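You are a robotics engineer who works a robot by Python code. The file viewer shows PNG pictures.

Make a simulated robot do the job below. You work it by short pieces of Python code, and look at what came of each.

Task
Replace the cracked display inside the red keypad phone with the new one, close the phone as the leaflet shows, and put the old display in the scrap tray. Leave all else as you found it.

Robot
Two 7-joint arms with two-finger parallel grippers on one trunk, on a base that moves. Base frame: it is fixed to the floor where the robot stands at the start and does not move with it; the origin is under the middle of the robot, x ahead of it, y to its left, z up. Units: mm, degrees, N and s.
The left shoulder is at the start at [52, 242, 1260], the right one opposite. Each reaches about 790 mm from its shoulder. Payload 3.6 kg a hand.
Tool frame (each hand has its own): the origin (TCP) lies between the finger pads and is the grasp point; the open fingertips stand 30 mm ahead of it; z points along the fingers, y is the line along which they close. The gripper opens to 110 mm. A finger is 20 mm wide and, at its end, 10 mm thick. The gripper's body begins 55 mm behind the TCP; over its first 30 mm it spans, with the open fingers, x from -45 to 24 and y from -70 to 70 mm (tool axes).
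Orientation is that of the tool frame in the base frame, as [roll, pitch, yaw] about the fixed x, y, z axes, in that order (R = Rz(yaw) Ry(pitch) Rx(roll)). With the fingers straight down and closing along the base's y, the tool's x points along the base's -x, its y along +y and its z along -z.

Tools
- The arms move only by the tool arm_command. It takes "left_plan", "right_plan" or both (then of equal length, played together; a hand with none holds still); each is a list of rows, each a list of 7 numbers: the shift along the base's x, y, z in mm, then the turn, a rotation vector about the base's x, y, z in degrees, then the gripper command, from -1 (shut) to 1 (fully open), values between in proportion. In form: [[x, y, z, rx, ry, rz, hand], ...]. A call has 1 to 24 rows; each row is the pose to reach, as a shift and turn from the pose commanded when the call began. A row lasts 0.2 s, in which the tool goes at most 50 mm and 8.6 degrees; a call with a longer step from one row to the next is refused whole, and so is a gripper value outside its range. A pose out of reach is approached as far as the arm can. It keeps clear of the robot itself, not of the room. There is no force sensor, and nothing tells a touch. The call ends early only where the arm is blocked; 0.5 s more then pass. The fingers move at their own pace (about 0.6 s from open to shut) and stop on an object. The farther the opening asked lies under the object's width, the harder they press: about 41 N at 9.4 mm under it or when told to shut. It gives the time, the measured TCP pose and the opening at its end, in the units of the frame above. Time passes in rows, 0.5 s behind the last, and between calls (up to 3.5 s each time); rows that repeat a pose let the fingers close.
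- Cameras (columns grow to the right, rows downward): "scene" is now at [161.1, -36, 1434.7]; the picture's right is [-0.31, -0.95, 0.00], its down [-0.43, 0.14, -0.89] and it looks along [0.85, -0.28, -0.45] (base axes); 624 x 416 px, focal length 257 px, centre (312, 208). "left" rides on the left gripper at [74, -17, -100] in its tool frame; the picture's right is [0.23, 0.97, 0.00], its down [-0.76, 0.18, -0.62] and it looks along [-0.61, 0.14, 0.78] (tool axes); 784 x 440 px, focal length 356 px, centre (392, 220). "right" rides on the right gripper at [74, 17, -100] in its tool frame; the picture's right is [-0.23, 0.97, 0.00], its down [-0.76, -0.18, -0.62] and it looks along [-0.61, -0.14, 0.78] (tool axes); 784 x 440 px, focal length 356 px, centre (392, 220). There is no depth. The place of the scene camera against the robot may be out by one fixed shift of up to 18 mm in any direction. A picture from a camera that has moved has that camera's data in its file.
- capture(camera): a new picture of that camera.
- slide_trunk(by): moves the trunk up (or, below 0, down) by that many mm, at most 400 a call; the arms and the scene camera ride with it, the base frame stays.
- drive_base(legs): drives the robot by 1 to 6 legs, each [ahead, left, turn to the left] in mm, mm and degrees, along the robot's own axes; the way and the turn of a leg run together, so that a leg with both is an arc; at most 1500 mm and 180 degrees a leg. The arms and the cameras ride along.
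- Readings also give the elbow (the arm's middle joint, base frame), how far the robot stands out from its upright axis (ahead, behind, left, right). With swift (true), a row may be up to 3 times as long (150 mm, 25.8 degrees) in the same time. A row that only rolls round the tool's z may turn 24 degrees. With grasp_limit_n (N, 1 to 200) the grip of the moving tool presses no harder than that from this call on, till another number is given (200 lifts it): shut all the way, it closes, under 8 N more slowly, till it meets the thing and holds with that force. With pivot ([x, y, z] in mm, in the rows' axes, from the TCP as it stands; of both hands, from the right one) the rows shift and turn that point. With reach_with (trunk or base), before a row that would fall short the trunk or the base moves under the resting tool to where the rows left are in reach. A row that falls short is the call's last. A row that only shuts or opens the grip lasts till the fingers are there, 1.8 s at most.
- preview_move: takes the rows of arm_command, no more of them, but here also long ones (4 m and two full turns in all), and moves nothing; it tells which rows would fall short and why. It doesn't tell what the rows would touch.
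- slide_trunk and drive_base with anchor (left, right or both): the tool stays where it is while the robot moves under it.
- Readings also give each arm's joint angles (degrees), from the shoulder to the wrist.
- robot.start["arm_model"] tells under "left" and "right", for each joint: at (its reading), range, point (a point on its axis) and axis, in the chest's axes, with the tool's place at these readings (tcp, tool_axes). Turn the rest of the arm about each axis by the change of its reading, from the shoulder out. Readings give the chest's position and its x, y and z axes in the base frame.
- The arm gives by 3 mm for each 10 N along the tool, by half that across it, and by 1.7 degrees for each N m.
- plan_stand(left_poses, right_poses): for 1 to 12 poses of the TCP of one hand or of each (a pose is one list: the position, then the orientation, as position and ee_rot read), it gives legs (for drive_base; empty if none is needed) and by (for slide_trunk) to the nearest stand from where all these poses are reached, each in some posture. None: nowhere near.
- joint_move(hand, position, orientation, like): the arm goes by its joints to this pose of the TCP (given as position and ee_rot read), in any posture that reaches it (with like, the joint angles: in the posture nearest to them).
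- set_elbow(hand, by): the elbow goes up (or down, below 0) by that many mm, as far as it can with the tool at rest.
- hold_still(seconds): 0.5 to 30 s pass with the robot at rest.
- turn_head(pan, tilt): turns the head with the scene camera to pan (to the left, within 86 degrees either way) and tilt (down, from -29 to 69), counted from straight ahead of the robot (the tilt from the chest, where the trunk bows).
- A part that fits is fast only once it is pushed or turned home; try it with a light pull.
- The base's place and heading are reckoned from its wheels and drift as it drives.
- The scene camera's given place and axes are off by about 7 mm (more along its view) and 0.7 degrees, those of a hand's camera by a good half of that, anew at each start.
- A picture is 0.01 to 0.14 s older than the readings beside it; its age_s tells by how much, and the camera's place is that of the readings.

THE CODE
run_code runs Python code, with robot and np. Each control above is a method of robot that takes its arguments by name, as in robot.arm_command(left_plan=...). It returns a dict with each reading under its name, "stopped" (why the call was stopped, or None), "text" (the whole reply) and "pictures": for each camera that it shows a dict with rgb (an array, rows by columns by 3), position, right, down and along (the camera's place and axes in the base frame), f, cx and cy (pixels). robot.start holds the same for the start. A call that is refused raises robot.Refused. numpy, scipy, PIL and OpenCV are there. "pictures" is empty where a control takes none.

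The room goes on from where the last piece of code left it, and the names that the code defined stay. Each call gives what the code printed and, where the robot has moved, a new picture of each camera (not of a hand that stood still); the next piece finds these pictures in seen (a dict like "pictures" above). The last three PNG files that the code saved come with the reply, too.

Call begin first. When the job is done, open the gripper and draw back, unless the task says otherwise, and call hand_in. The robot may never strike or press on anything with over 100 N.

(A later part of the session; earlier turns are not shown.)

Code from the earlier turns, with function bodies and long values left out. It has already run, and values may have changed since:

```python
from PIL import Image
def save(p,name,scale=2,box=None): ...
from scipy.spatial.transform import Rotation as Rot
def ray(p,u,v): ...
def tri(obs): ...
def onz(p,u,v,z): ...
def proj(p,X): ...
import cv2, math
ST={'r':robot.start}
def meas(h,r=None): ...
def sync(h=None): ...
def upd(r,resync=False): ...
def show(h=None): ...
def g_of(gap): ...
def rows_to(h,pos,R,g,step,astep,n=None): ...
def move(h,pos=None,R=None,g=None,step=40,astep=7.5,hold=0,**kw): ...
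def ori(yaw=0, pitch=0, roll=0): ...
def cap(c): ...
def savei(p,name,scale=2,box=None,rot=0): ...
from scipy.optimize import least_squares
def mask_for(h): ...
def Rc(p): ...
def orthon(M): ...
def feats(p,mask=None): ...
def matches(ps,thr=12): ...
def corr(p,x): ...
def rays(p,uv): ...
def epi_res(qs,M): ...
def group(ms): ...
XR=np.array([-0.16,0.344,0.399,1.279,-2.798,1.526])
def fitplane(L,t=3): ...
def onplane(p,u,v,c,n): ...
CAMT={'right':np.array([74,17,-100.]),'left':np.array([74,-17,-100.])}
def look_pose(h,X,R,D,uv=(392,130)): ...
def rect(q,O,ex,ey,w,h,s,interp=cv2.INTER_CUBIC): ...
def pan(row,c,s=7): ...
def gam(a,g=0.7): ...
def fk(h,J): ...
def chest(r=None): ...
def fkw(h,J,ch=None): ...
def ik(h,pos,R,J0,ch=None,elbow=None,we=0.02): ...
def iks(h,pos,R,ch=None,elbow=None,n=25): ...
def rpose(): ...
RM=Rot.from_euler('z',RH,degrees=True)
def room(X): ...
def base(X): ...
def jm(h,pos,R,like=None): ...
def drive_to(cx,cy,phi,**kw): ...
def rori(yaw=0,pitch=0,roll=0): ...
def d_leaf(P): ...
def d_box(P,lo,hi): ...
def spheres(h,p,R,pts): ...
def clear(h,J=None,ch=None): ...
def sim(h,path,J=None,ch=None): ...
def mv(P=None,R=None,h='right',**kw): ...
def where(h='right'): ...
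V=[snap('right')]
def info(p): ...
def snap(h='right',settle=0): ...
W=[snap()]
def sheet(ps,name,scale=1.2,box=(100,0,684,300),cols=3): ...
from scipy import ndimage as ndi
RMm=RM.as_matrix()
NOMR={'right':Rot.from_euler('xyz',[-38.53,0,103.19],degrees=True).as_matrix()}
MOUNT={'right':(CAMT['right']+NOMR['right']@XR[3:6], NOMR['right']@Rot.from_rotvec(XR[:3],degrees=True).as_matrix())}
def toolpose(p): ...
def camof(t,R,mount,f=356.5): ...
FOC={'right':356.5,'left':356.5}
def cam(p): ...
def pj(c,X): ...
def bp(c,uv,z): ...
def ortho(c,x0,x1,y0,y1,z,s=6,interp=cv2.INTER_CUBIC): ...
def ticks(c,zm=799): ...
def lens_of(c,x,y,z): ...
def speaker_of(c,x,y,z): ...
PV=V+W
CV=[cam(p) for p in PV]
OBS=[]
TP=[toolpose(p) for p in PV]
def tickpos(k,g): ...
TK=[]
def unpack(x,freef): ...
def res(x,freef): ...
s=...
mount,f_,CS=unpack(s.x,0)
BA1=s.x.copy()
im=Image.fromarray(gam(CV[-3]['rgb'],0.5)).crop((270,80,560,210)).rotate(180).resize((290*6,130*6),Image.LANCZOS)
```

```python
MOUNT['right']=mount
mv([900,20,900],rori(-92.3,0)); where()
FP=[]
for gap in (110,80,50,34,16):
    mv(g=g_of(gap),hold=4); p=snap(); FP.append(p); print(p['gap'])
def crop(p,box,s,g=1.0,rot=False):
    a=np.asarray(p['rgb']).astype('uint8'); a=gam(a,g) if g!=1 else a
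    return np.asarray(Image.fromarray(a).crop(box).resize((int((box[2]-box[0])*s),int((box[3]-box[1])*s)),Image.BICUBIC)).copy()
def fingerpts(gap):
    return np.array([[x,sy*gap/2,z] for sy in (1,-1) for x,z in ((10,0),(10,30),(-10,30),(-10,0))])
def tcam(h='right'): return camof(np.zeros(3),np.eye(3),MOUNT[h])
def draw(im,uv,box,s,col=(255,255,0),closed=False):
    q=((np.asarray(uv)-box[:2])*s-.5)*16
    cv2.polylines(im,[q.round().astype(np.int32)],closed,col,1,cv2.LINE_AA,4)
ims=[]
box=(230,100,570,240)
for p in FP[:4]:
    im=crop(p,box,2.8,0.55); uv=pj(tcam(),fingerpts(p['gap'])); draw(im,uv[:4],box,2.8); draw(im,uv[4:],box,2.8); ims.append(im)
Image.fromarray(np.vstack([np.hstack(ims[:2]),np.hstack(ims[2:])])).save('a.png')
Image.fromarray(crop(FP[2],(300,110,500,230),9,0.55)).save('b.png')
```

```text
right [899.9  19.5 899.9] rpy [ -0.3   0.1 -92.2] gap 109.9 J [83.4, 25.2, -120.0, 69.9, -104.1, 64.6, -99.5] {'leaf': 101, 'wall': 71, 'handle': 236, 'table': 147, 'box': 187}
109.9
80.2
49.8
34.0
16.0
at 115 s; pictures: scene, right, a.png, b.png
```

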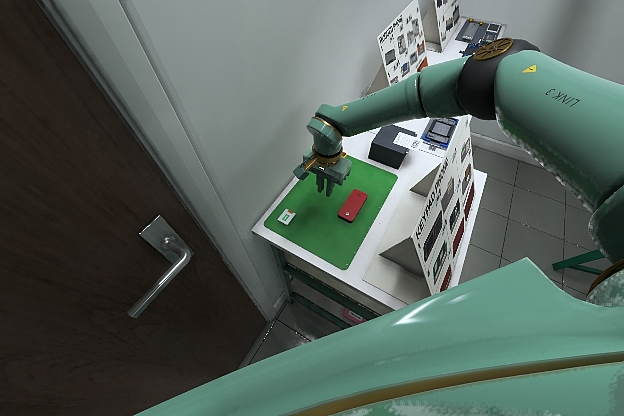

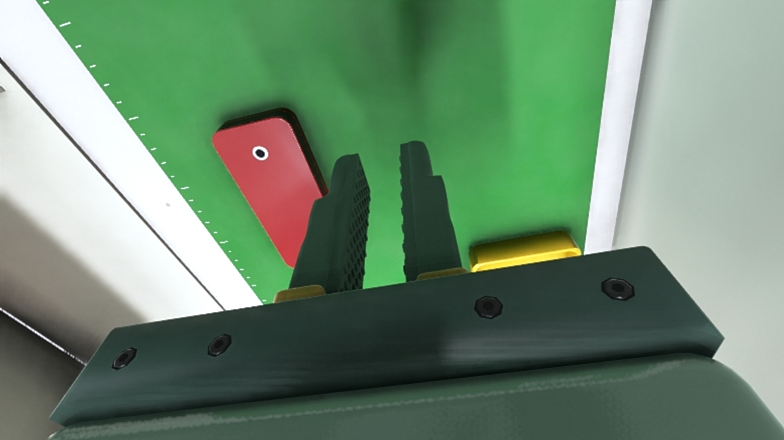

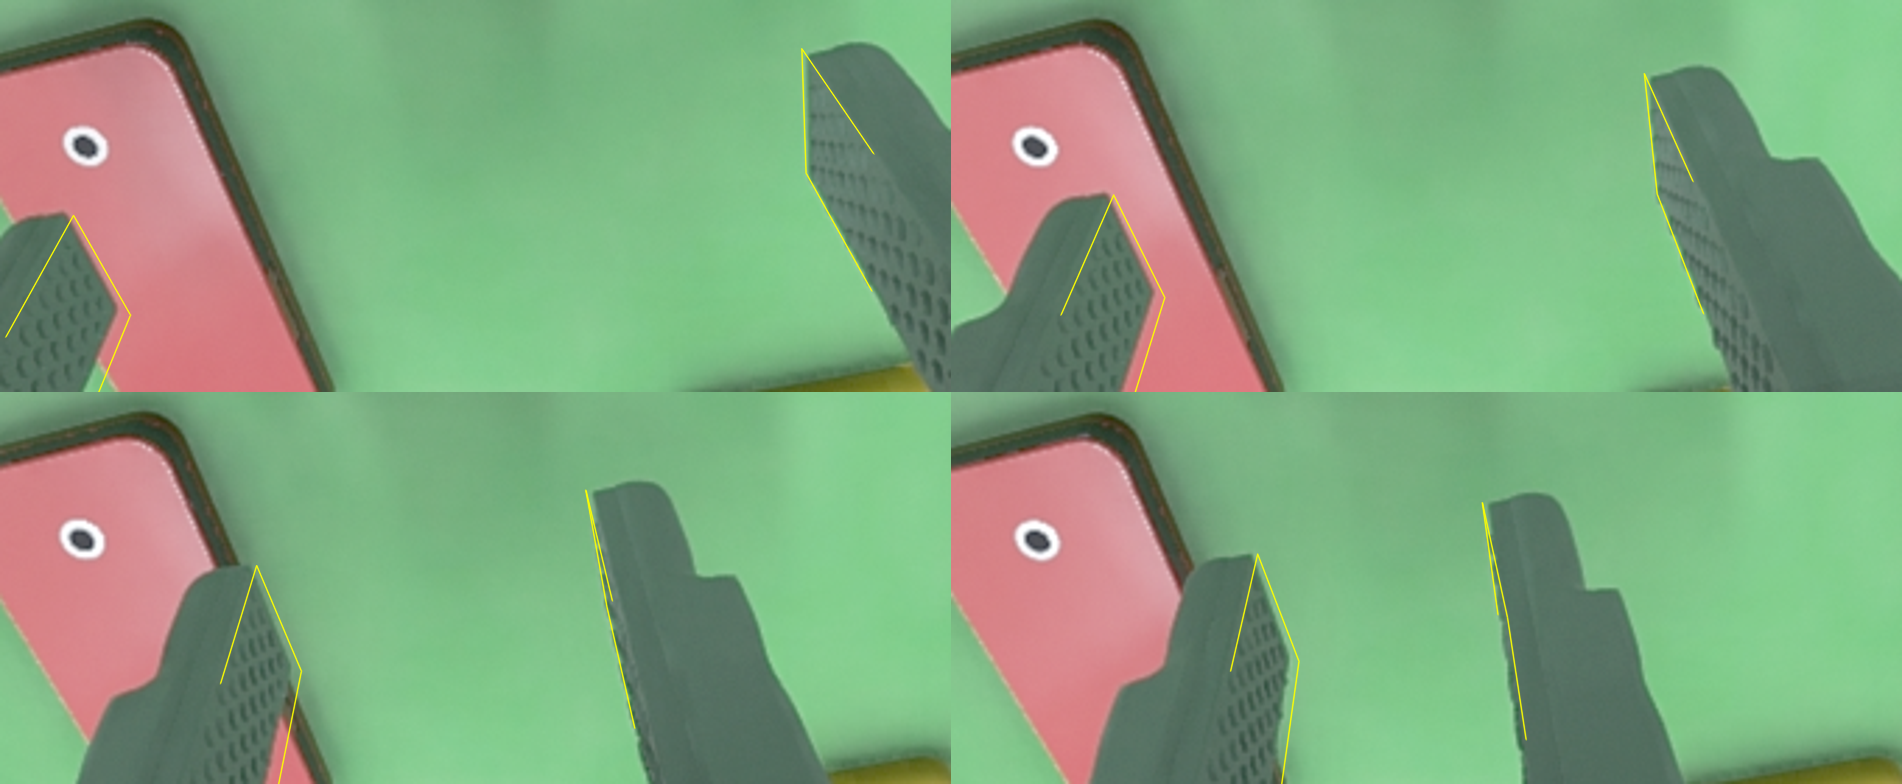

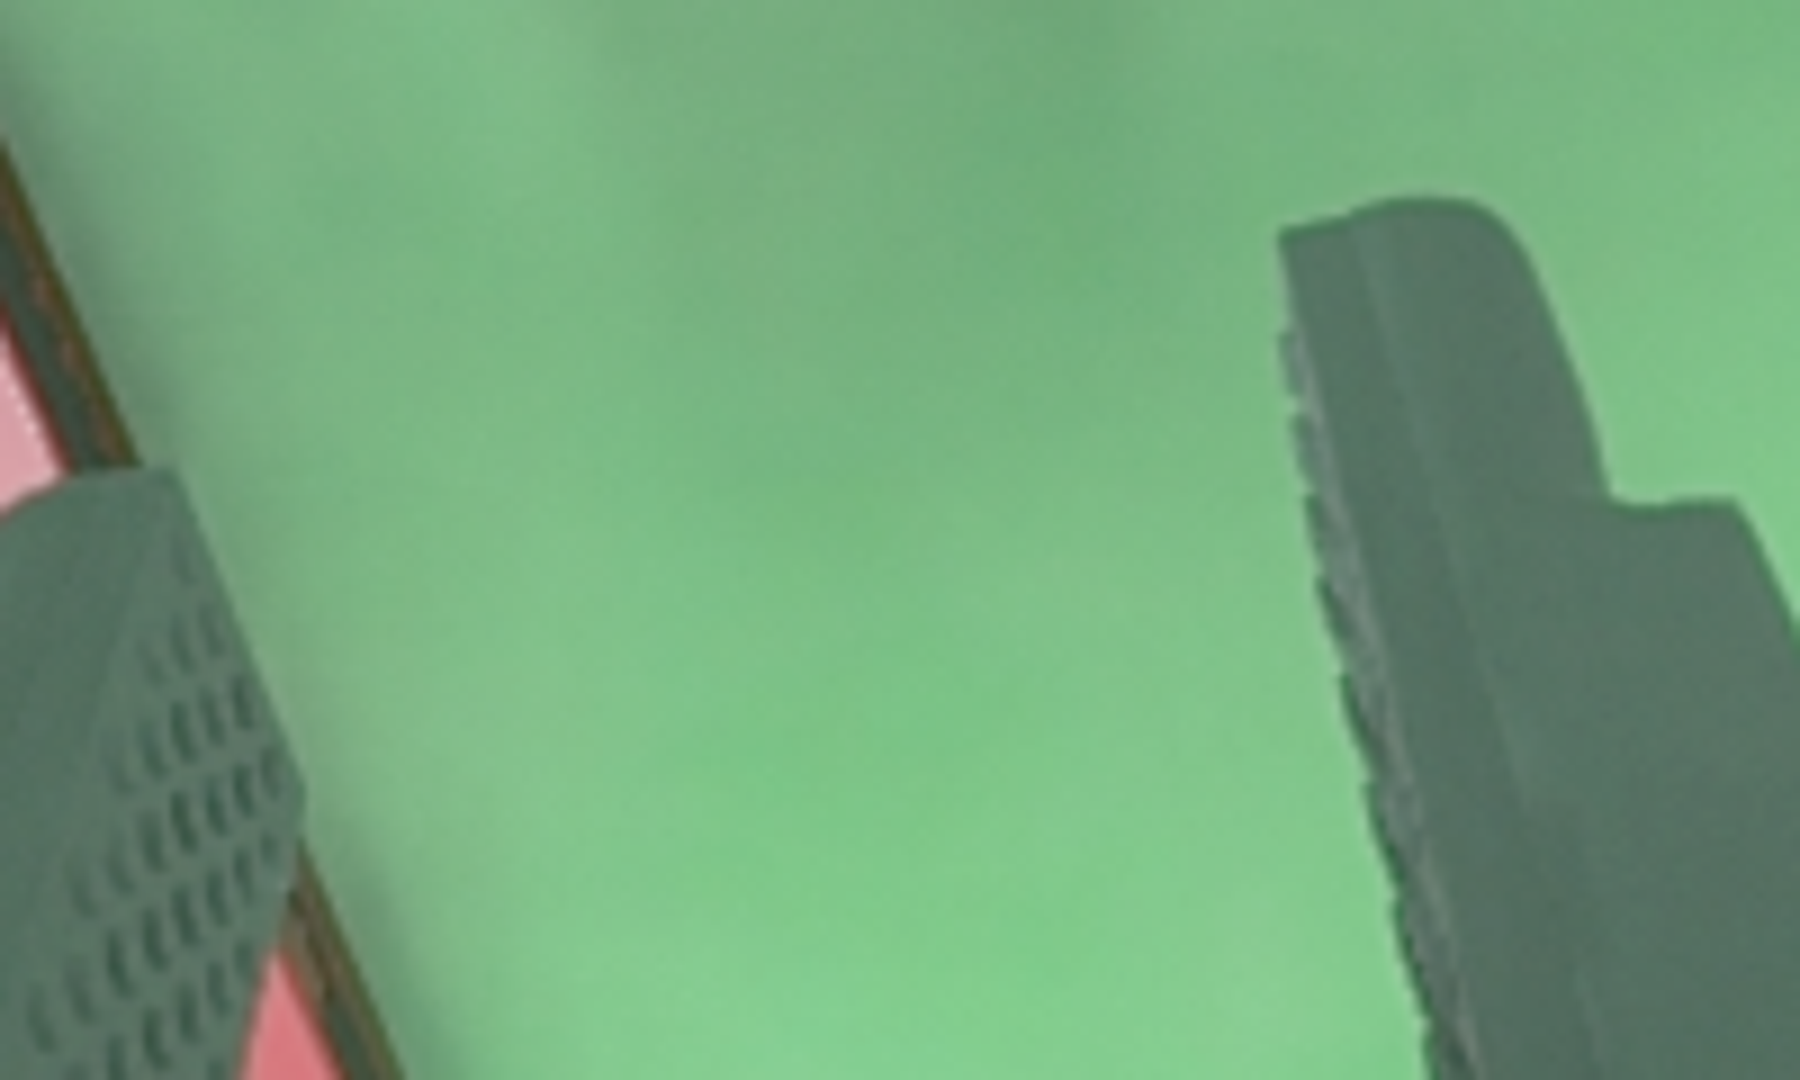

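```python
for c,p in zip(CS,PV): c['rgb']=np.asarray(p['rgb']).astype('uint8'); c['hand']='right'
# phone frame: a along the phone toward the speaker end, b across (to the left of a), origin at the centre
def T2(pose,P):
    x,y,z,th=pose[:4]; c_,s_=np.cos(np.radians(th)),np.sin(np.radians(th)); P=np.asarray(P,float)
    return np.stack([x+c_*P[...,0]-s_*P[...,1],y+s_*P[...,0]+c_*P[...,1],z+P[...,2]],-1)
def ortho2(c,pose,a0,a1,b0,b1,z,s=10,interp=cv2.INTER_CUBIC):
    A=a0+(np.arange(int((a1-a0)*s))+.5)/s; Bb=b1-(np.arange(int((b1-b0)*s))+.5)/s
    P=T2(pose,np.stack(np.broadcast_arrays(A[None,:],Bb[:,None],z*np.ones((1,1))),-1)); uv=pj(c,P)-.5
    return cv2.remap(c['rgb'],uv[...,0].astype('f4'),uv[...,1].astype('f4'),interp)
def sideview(c,pose,a0,a1,b,z0,z1,s=10,end=False):
    A=a0+(np.arange(int((a1-a0)*s))+.5)/s; Z=z1-(np.arange(int((z1-z0)*s))+.5)/s
    q=np.broadcast_arrays(A[None,:],b*np.ones((1,1)),Z[:,None])
    if end: q=[q[1],q[0],q[2]]
    uv=pj(c,T2(pose,np.stack(q,-1)))-.5
    return cv2.remap(c['rgb'],uv[...,0].astype('f4'),uv[...,1].astype('f4'),cv2.INTER_CUBIC)
def grid(im,a0,b1,s,step=5,lab=10):
    im=im.copy(); H,Wd=im.shape[:2]
    for a in range(int(np.ceil(a0)),int(a0+Wd/s)+1):
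        x=int(round((a-a0)*s)); L=14 if a%step==0 else 6
        cv2.line(im,(x,0),(x,L),(255,255,0),1); cv2.line(im,(x,H-1),(x,H-1-L),(255,255,0),1)
        if a%lab==0: cv2.putText(im,str(a),(x-8,28),0,0.45,(255,255,0),1)
    for b in range(int(np.ceil(b1-H/s)),int(b1)+1):
        y=int(round((b1-b)*s)); L=14 if b%step==0 else 6
        cv2.line(im,(0,y),(L,y),(255,255,0),1); cv2.line(im,(Wd-1,y),(Wd-1-L,y),(255,255,0),1)
        if b%step==0: cv2.putText(im,str(b),(16,y+4),0,0.45,(255,255,0),1)
    return im
def rrect(L,Wd,r,z,ca=0,cb=0,step=1.5):
    P=[];N=[]
    for sg in (1,-1):
        for a in np.arange(-L/2+r+.5,L/2-r,step): P.append([a,sg*Wd/2]);N.append([0,sg])
        for b in np.arange(-Wd/2+r+.5,Wd/2-r,step): P.append([sg*L/2,b]);N.append([sg,0])
    if r>2:
        for sa in (1,-1):
            for sb in (1,-1):
                for t in np.radians(np.linspace(10,80,6)): P.append([sa*(L/2-r+r*np.cos(t)),sb*(Wd/2-r+r*np.sin(t))]);N.append([sa*np.cos(t),sb*np.sin(t)])
    P=np.array(P)+[ca,cb];N=np.array(N,float); return np.c_[P,np.full(len(P),z)],np.c_[N,np.zeros(len(N))]
def finger_mask(c,gap):
    m=np.full((440,784),255,np.uint8); tc=tcam(c['hand'])
    for sy in (1,-1):
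        for (z0,z1,t,w) in ((12,30.6,11.5,11),(-60,14,19,13)):
            P=np.array([[x,sy*(gap/2+y),z] for x in (-w,w) for y in (-0.8,t) for z in (z0,z1)])
            cv2.fillConvexPoly(m,cv2.convexHull(pj(tc,P).astype(np.int32)),0)
    cv2.fillPoly(m,[np.array([(40,440),(90,325),(640,240),(730,250),(784,440)] if c['hand']=='right' else [(0,440),(0,235),(80,240),(670,320),(740,440)],np.int32)],0)
    return m
def edges(c,X,Nw,chan,rng=4,sign=1,mask=None,thr=6):
    """X model points, Nw outward normals (room); chan(rgb)->scalar image, larger inside when sign=1"""
    g=chan(c['rgb'].astype('f4')); uv=pj(c,X)
    Tw=np.cross([0,0,1.],Nw); t=pj(c,X+Tw*.3)-uv; t/=np.linalg.norm(t,axis=1,keepdims=True); n=np.c_[t[:,1],-t[:,0]]
    n*=np.sign(((pj(c,X+Nw*.3)-uv)*n).sum(1))[:,None]
    ds=np.arange(-rng-1,rng+1.01,.125); prof=0
    for k in (-1.2,0,1.2):
        Q=uv[:,None]+ds[None,:,None]*n[:,None]+k*t[:,None]-.5
        prof=prof+ndi.map_coordinates(g,[Q[...,1],Q[...,0]],order=3,mode='nearest')/3
    d=-sign*ndi.gaussian_filter1d(prof,4,axis=1,order=1,mode='nearest')*8
    if sign==0: d=abs(ndi.gaussian_filter1d(prof,4,axis=1,order=1,mode='nearest')*8)
    d=d[:,8:-8]; i=d.argmax(1); st=d.max(1); e=uv+ds[8:-8][i][:,None]*n
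    ok=(st>thr)&(i>0)&(i<d.shape[1]-1)&(uv[:,0]>5)&(uv[:,0]<779)&(uv[:,1]>4)&(uv[:,1]<435)
    if mask is not None:
        for q in (uv+2*n,uv-2*n):
            qi=np.clip(q.astype(int),0,[783,439]); ok&=mask[qi[:,1],qi[:,0]]>0
    return e,n,ok,st
RED=lambda a:a[...,0]-a[...,1]
PH=np.array([823.3,-17.5,802.8,-92.3])
Image.fromarray(np.vstack([grid(ortho2(CS[4],PH,-65,65,-30,30,14.5,14),-65,30,14),grid(gam(sideview(CS[10],PH,-65,65,23.7,-4,18,14),.5),-65,18,14),grid(gam(sideview(CS[5],PH,-65,65,23.7,-4,18,14),.5),-65,18,14)])).save('a.png')
Image.fromarray(np.vstack([grid(gam(sideview(CS[i],PH,-30,30,-55.5,-4,18,24,True),.5),-30,18,24) for i in (11,12)])).save('b.png')
```

```text
at 115 s; pictures: a.png, b.png
```

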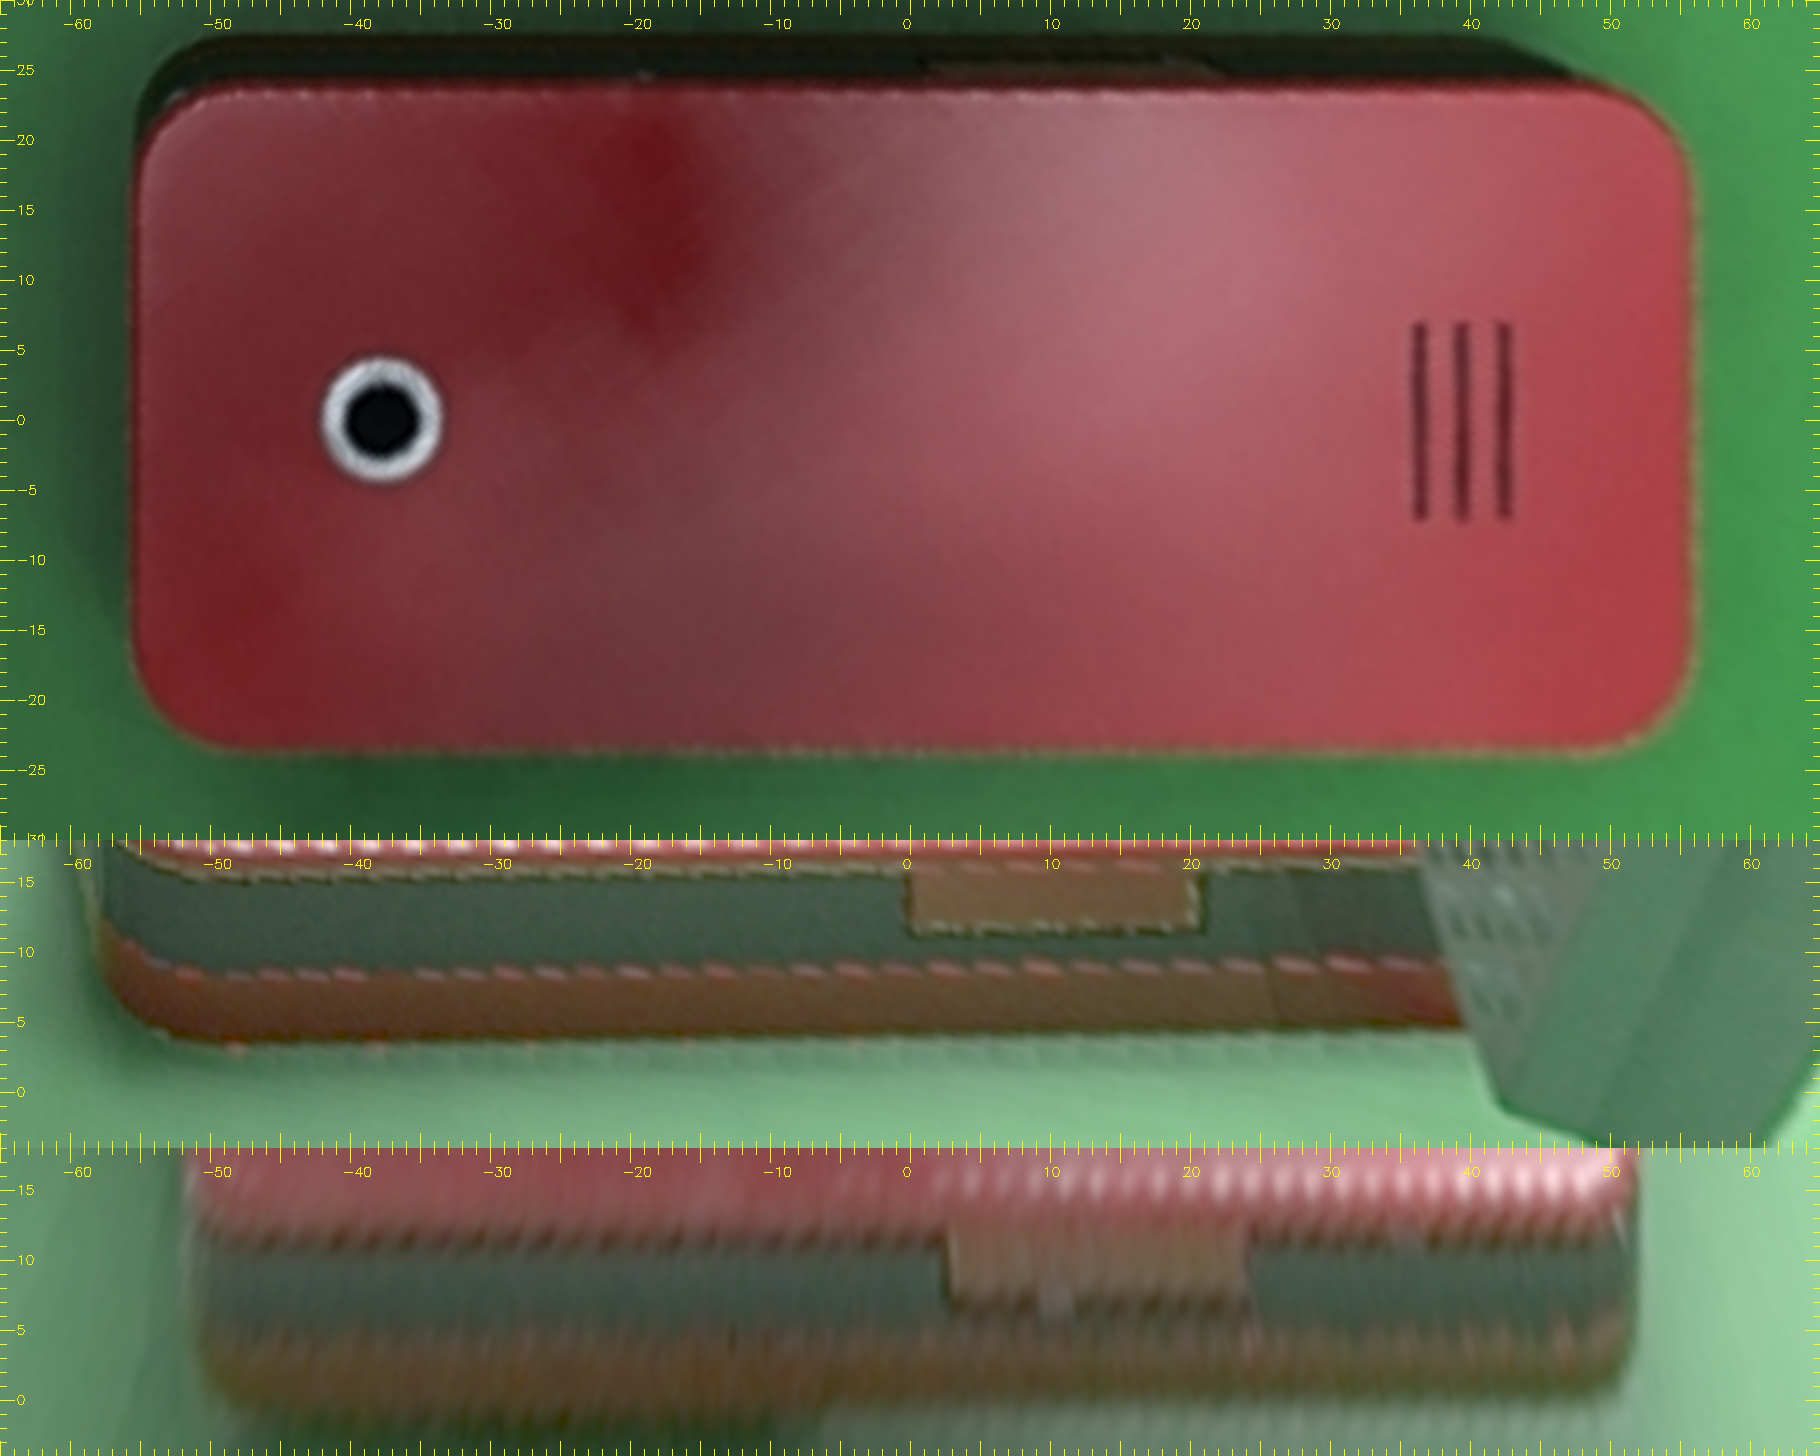

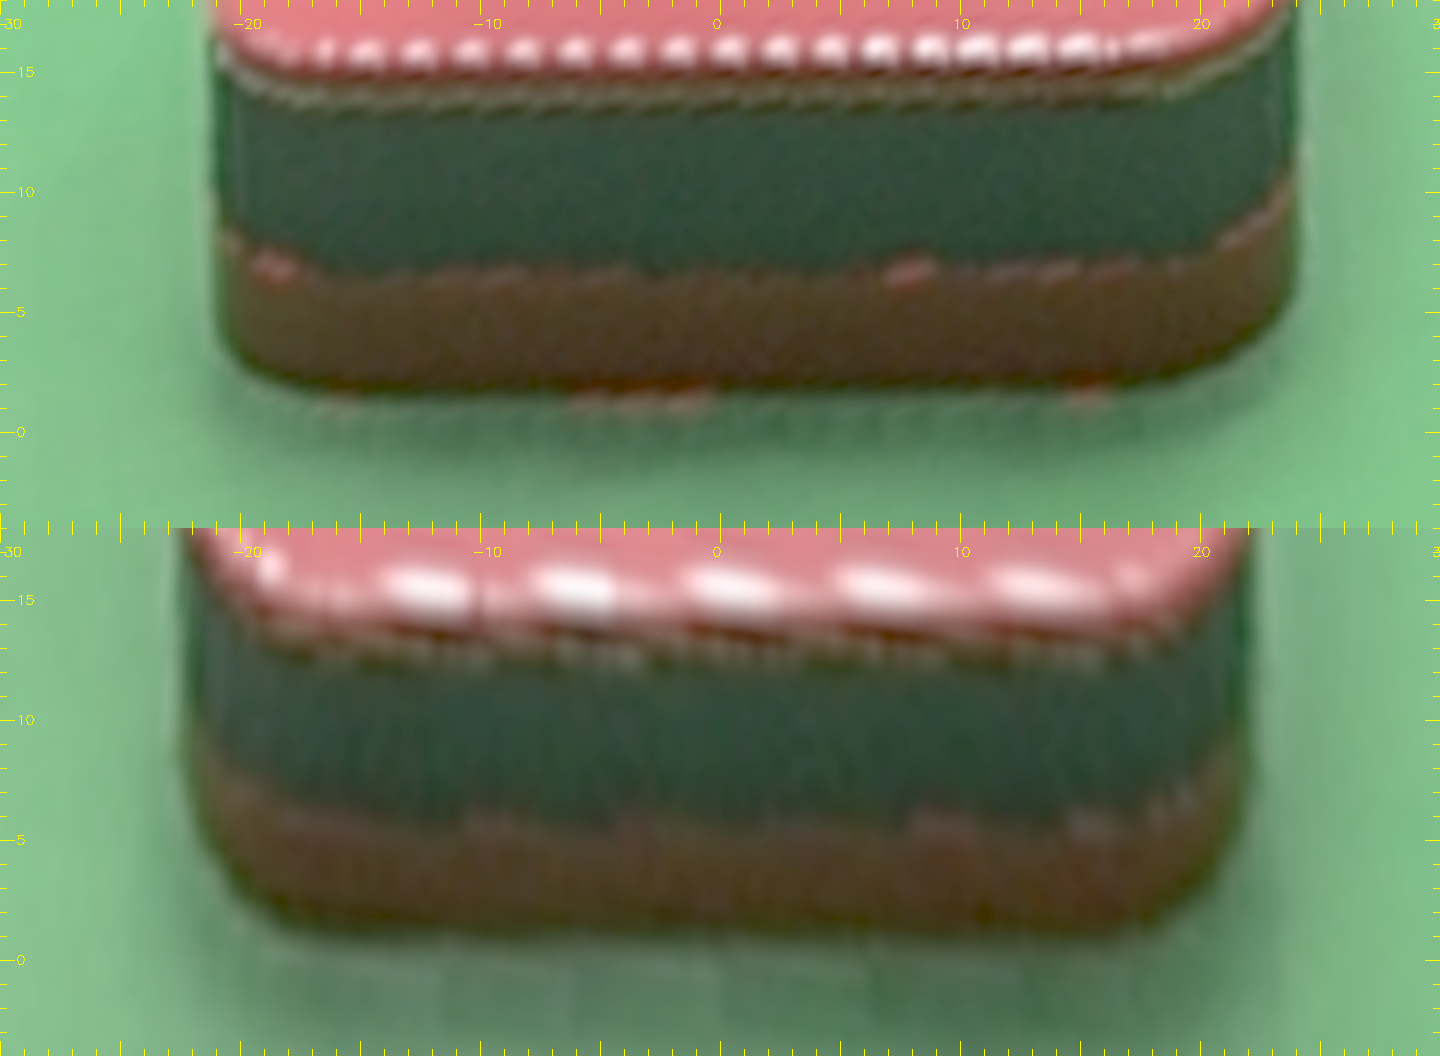

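```python
CV=[cam(p) for p in PV]
for c,o,p in zip(CV,OBS,PV):
    o['lens']=lens_of(c,824.8,20.2,817); 
    sp=speaker_of(c,821.8,-56.8,817) if o['sp'] is not None and np.isfinite(o['sp']).all() else None
    o['sp']=sp; o['t']=ticks(c,802.5)
    print(bp(c,o['lens'],817),None if sp is None else bp(c,sp,817))
TK=[]
for o in OBS:
    ks=np.array([round((t[1][1]-5.1)/10) for t in o['t']]); uv=np.array([t[0] for t in o['t']]); ok=np.array([np.linalg.norm(t[1][:2]-tickpos([k],[753.9,5.1,2.3,802.5,10,1.5])[0,:2])<3.5 for t,k in zip(o['t'],ks)])
    TK.append((ks[ok],uv[ok]))
def facing(c,X,Nw): 
    d=c['C']-X; return (d*Nw).sum(1)/np.linalg.norm(d,axis=1)
def rotN(pose,N): return T2([0,0,0,pose[3]],N)
PM,PN=rrect(112,48,7,0,step=4)
def res2(x,ED):
    m,f,cs=unpack(x,0); e=[x[0:3]/4,x[3:6]/0.5,[(x[11]-10)/0.005]]
    pose=x[13:17]; nv=19+6*len(TP); dL,dW,dz=x[nv:nv+3]; e.append([x[6],dz/0.3])
    Xm=T2(pose,PM+PN*[dL,dW,0]+[0,0,dz-0.3])
    for i,c in enumerate(cs):
        d=x[19+6*i:25+6*i]; e+=[d[:3]/0.45,d[3:]/0.08]
        e.append((pj(c,tickpos(TK[i][0],x[7:13]))-TK[i][1]).ravel()/0.4)
        e.append((pj(c,T2(pose,[x[17],0,0.1]))-OBS[i]['lens'])/0.25)
        if OBS[i]['sp'] is not None and np.isfinite(OBS[i]['sp']).all(): e.append((pj(c,T2(pose,[x[18],0,0]))-OBS[i]['sp'])/0.3)
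        if ED: 
            E,n,ok=ED[i]; e.append(((pj(c,Xm[ok])-E[ok])*n[ok]).sum(1)/0.4)
    return np.concatenate(e)
x=np.r_[BA1[:13],823.3,-17.7,817,-92.3,-38,39,np.zeros(6*len(TP)+3)]
s=least_squares(res2,x,args=(None,),loss='soft_l1',f_scale=1.5); x=s.x
for it in range(2):
    m,f,cs=unpack(x,0); ED=[]
    for c,p in zip(cs,PV):
        c['rgb']=np.asarray(p['rgb']).astype('uint8'); c['hand']='right'
        X=T2(x[13:17],PM+[0,0,-.3]); Nw=rotN(x[13:17],PN); E,n,ok,st=edges(c,X,Nw,RED,3,1,finger_mask(c,110)); ok&=facing(c,X,Nw)<0.0; ED.append((E,n,ok))
    s=least_squares(res2,x,args=(ED,),loss='soft_l1',f_scale=1.5); x=s.x
sd=np.sqrt(np.diag(np.linalg.inv(s.jac.T@s.jac)))
print('cost',s.cost,len(s.fun),'mount',x[:6],sd[:6],'\nticks',x[7:13],sd[7:13],'\nphone',x[13:19],sd[13:19],x[-3:])
print(x[19:-3].reshape(-1,6)); BA2=x.copy()
MOUNT['right'],_,CS=unpack(x,0)
for c,p in zip(CS,PV): c['rgb']=np.asarray(p['rgb']).astype('uint8'); c['hand']='right'
PH=np.array([x[13],x[14],x[10],x[16]]); print(PH,x[15]-x[10])
Image.fromarray(np.vstack([grid(gam(sideview(CS[i],PH,-65,65,24,-4,18,14),.5),-65,18,14) for i in (10,9,5)]+[np.hstack([grid(gam(sideview(CS[i],PH,-32.5,32.5,-56,-4,18,14,True),.5),-32.5,18,14) for i in (11,12)])])).save('a.png')
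```

```text
[824.35  19.95 817.  ] [820.9 -57.5 817. ]
[825.45  20.55 817.  ] [822.15 -56.49 817.  ]
[824.95  19.45 817.  ] [821.75 -58.14 817.  ]
[824.75  20.05 817.  ] [821.65 -57.22 817.  ]
[824.65  21.05 817.  ] [821.4  -55.89 817.  ]
[824.65  20.25 817.  ] [821.45 -57.13 817.  ]
[825.65  20.25 817.  ] None
[824.85  21.25 817.  ] None
[823.65  20.25 817.  ] [820.5  -57.04 817.  ]
[823.65  19.65 817.  ] None
[822.65  19.75 817.  ] None
[825.05  18.05 817.  ] None
[824.45  19.85 817.  ] None
cost 299.3527536994756 1336 mount [ 2.87  3.88 -4.77 -0.18  0.12 -0.03] [0.31 0.31 0.85 0.04 0.1  0.1 ] 
ticks [752.69   3.69   1.36 802.69  10.16   1.52] [0.29 0.28 0.14 0.75 0.03 0.05] 
phone [823.71 -18.4  817.67 -91.42 -38.66  39.72] [0.21 0.21 0.75 0.14 0.11 0.13] [0.65 0.24 0.09]
[[ 0.59  0.52  1.39  0.02  0.02 -0.09]
 [-0.22 -0.46  0.82 -0.06  0.05  0.  ]
 [-0.14  0.37 -0.33  0.01 -0.09  0.05]
 [ 0.57 -0.32 -0.19 -0.03  0.01 -0.04]
 [ 0.38 -1.36  0.64  0.01 -0.05 -0.04]
 [-0.23  0.09 -0.42 -0.    0.01 -0.02]
 [-0.54 -0.14  1.12  0.04  0.01 -0.01]
 [ 0.43 -0.08 -0.75  0.   -0.03  0.  ]
 [ 0.25  1.17  0.75 -0.01 -0.04 -0.02]
 [-0.1  -0.25 -0.67 -0.   -0.    0.05]
 [-0.38 -0.2  -1.36  0.02  0.07  0.04]
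 [-0.94  0.15 -0.66  0.04  0.01  0.1 ]
 [ 0.15  0.41  0.22  0.01  0.01 -0.03]]
[823.71 -18.4  802.69 -91.42] 14.974992424808988
at 115 s; pictures: a.png
```

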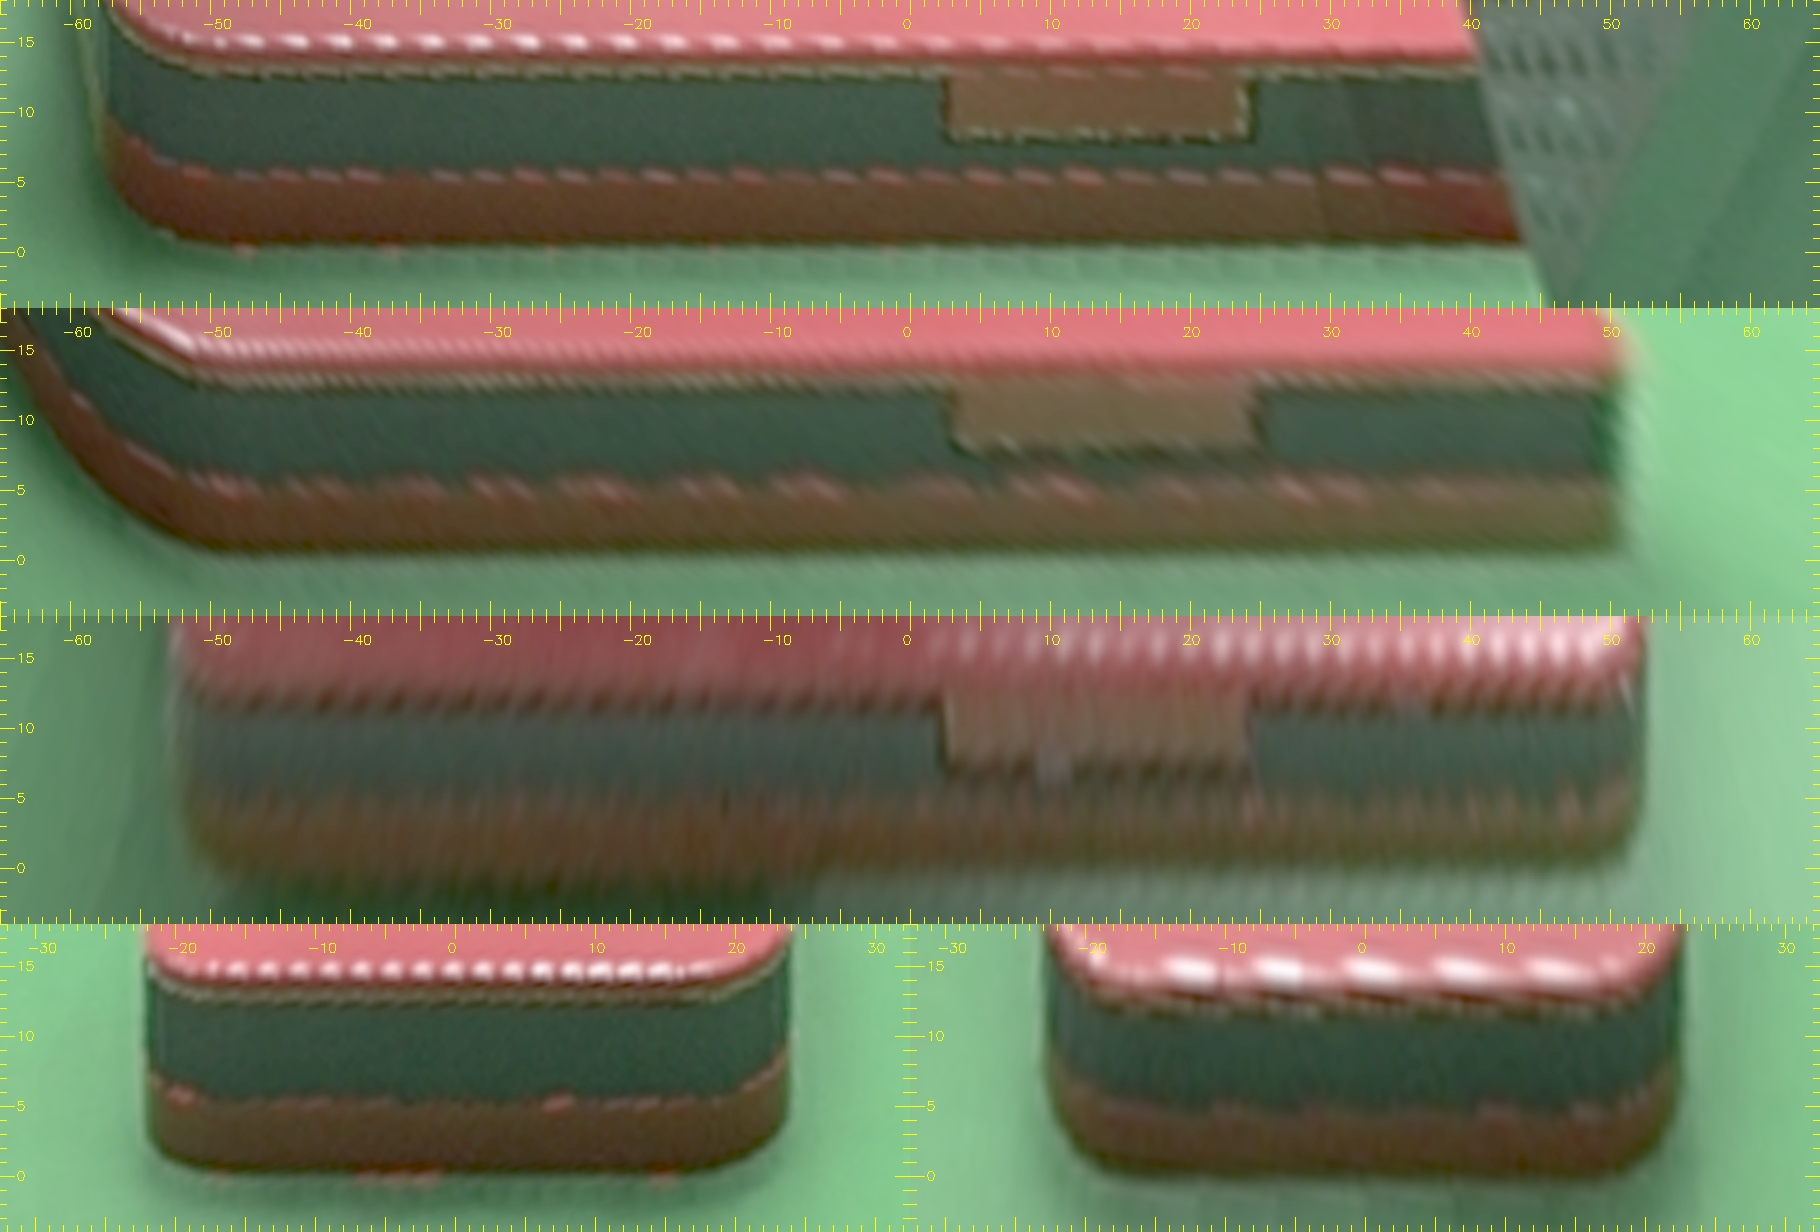

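```python
tiles=[];CB=[]
for p in FP:
    uv=pj(tcam(),fingerpts(p['gap'])); row=[]
    for k in (1,2,5,6):
        u,v=np.round(uv[k]).astype(int); box=(u-10,v-10,u+10,v+10); CB.append(box)
        im=crop(p,box,18,0.55)
        for j in range(0,20,2): cv2.line(im,(j*18,0),(j*18,8),(255,255,0),1); cv2.line(im,(0,j*18),(8,j*18),(255,255,0),1)
        q=((uv[k]-box[:2])*18).astype(int); cv2.circle(im,tuple(int(a) for a in q),3,(255,0,0),1); im[-2:]=0; im[:,-2:]=0
        row.append(im)
    tiles.append(np.vstack(row))
Image.fromarray(np.hstack(tiles)).save('a.png'); print([b[:2] for b in CB])
```

```text
[(np.int64(504), np.int64(110)), (np.int64(505), np.int64(153)), (np.int64(248), np.int64(164)), (np.int64(267), np.int64(200)), (np.int64(466), np.int64(118)), (np.int64(470), np.int64(160)), (np.int64(280), np.int64(158)), (np.int64(297), np.int64(194)), (np.int64(428), np.int64(126)), (np.int64(435), np.int64(167)), (np.int64(313), np.int64(151)), (np.int64(328), np.int64(188)), (np.int64(409), np.int64(130)), (np.int64(417), np.int64(170)), (np.int64(330), np.int64(147)), (np.int64(344), np.int64(185)), (np.int64(388), np.int64(135)), (np.int64(398), np.int64(174)), (np.int64(351), np.int64(143)), (np.int64(363), np.int64(181))]
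at 115 s; pictures: a.png
```

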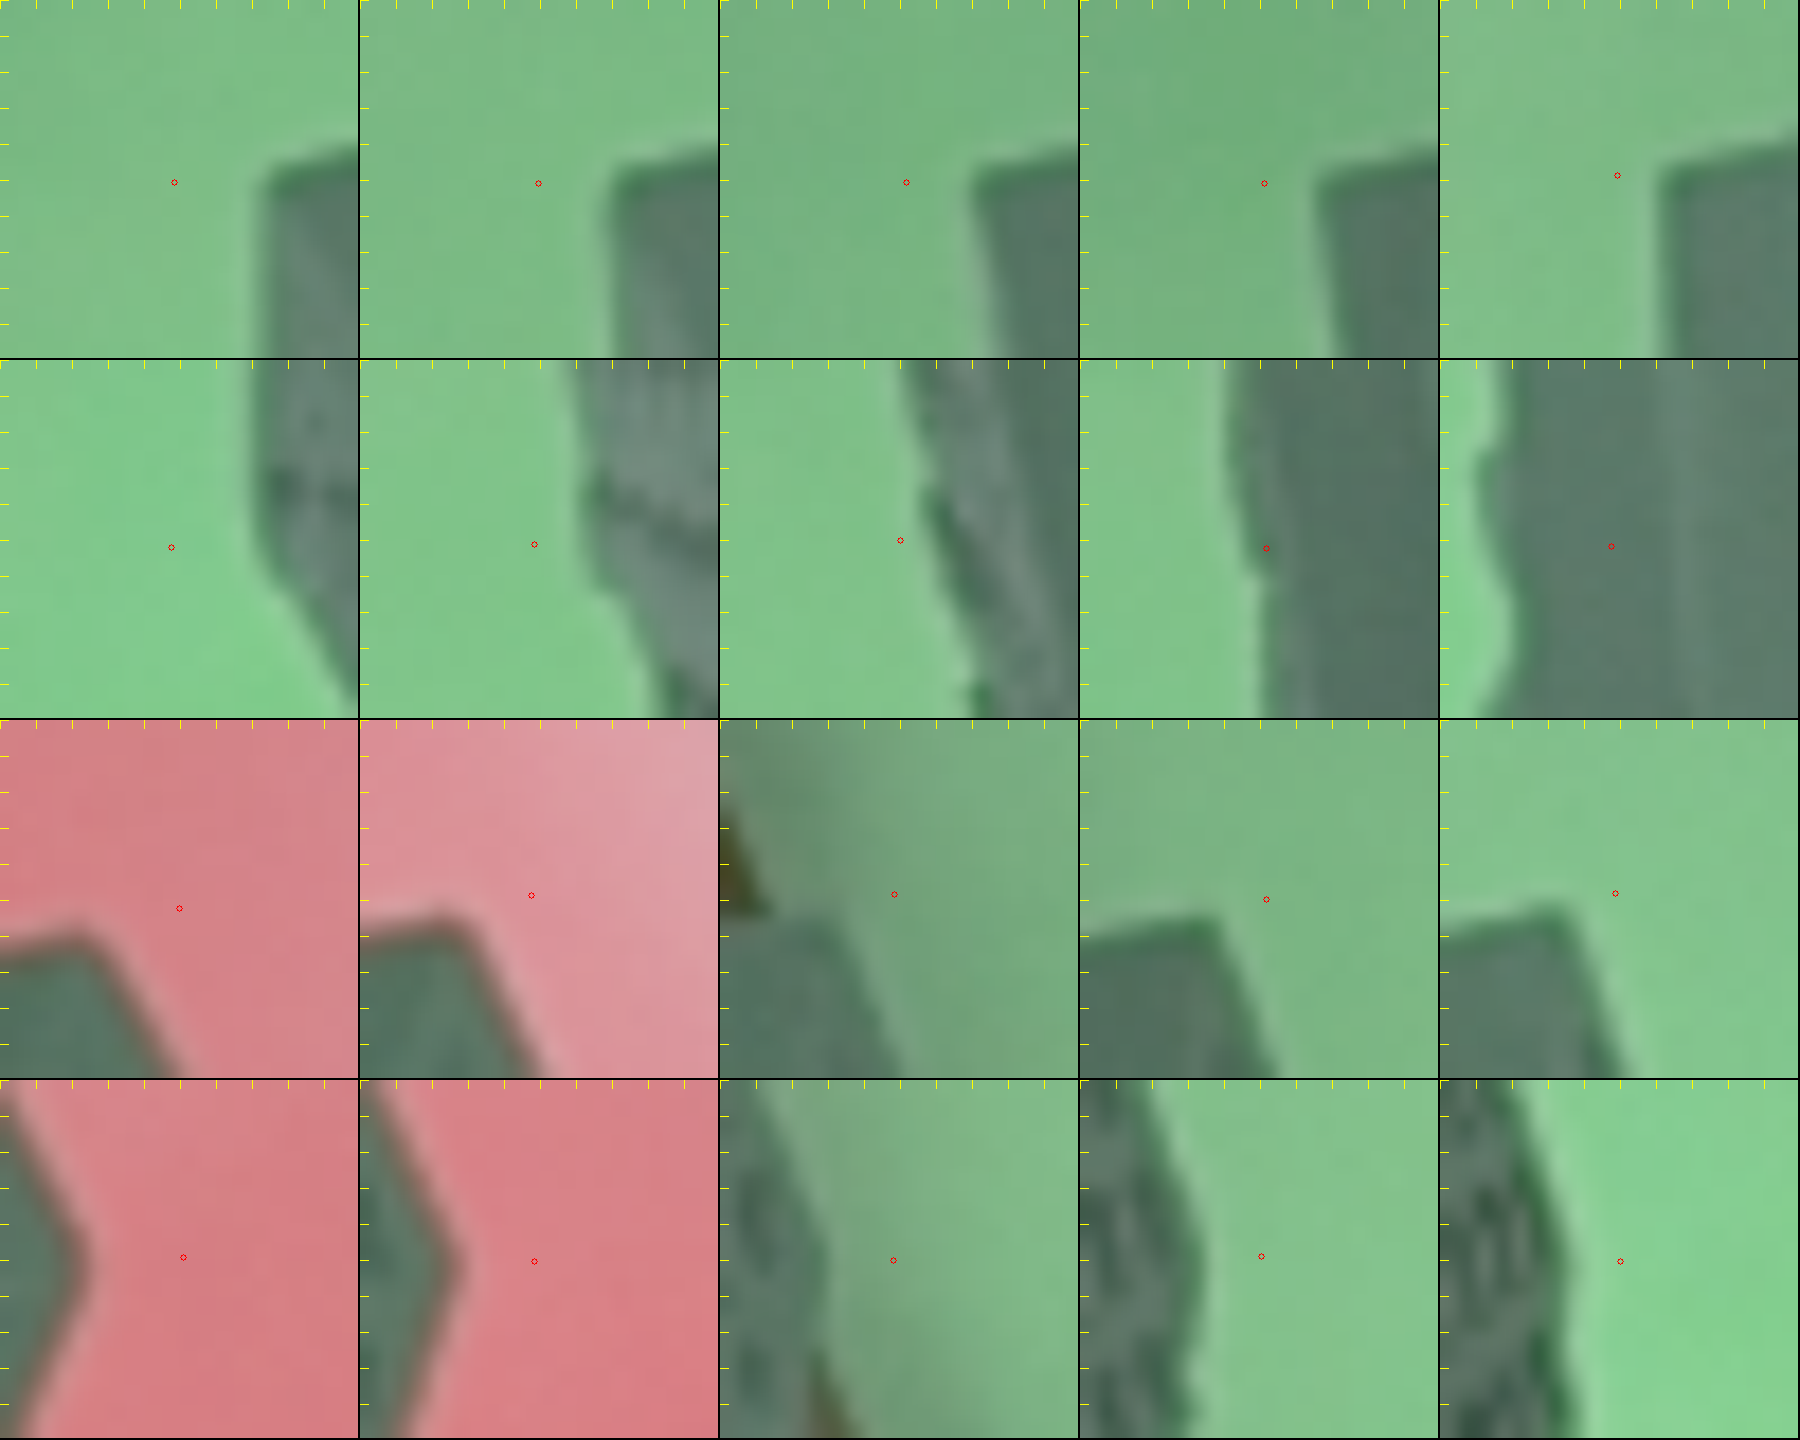

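```python
pk={(0,0):(262,168),(0,1):(247,170),(0,2):(248,170),(0,3):(232,172),(0,4):(216,168),(1,0):(258,195),
(2,0):(94,207),(2,1):(106,193),(2,2):(116,190),(2,3):(139,193),(2,4):(128,184),(3,0):(97,188),(3,1):(108,182),(3,2):(110,178),(3,3):(128,175),(3,4):(135,175)}
FO=[(r_,[109.9,80.1,49.9,34,16][c_],np.array(CB[c_*4+r_][:2])+np.array(v)/18) for (r_,c_),v in pk.items()]
mv(g=1,hold=3)
W2=[]
for P,o in [([830,0,960],(-90,0,0)),([825,-20,862],(-90,0,0)),([825,15,860],(-90,0,0)),([860,-10,870],(-110,0,0)),([830,-20,875],(-70,-8,0)),([845,-20,862],(-180,0,0)),([835,-25,900],(-180,8,0)),([830,-30,900],(-215,5,0)),([835,-35,905],(-250,0,0)),([830,-20,950],(-200,0,0)),([850,20,880],(-160,20,0)),([840,20,870],(-110,20,0)),([835,20,880],(-90,15,0)),([840,10,900],(-50,0,0))]:
    J,e,pts=ik('right',base(P),rori(*o),np.array(ST['r']['right_joint angles'])); cl=clear('right',J)
    if e>1 or min(cl.values())<28: print('skip',P,o,e,cl); continue
    mv(P,rori(*o)); W2.append(snap(settle=0.5)); print(min(clear('right').values()),end=' ')
where(); sheet(W2,'a.png',0.8,cols=4)
```

```text
75 43 45 63 52 46 79 65 60 79 61 68 61 77 right [840.   10.9 899.9] rpy [  0.1  -0.1 -50.2] gap 109.5 J [87.9, 34.9, -126.4, 83.8, -106.4, 58.7, -134.9] {'leaf': 77, 'wall': 126, 'handle': 299, 'table': 147, 'box': 149}
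at 144 s; pictures: scene, right, a.png
```

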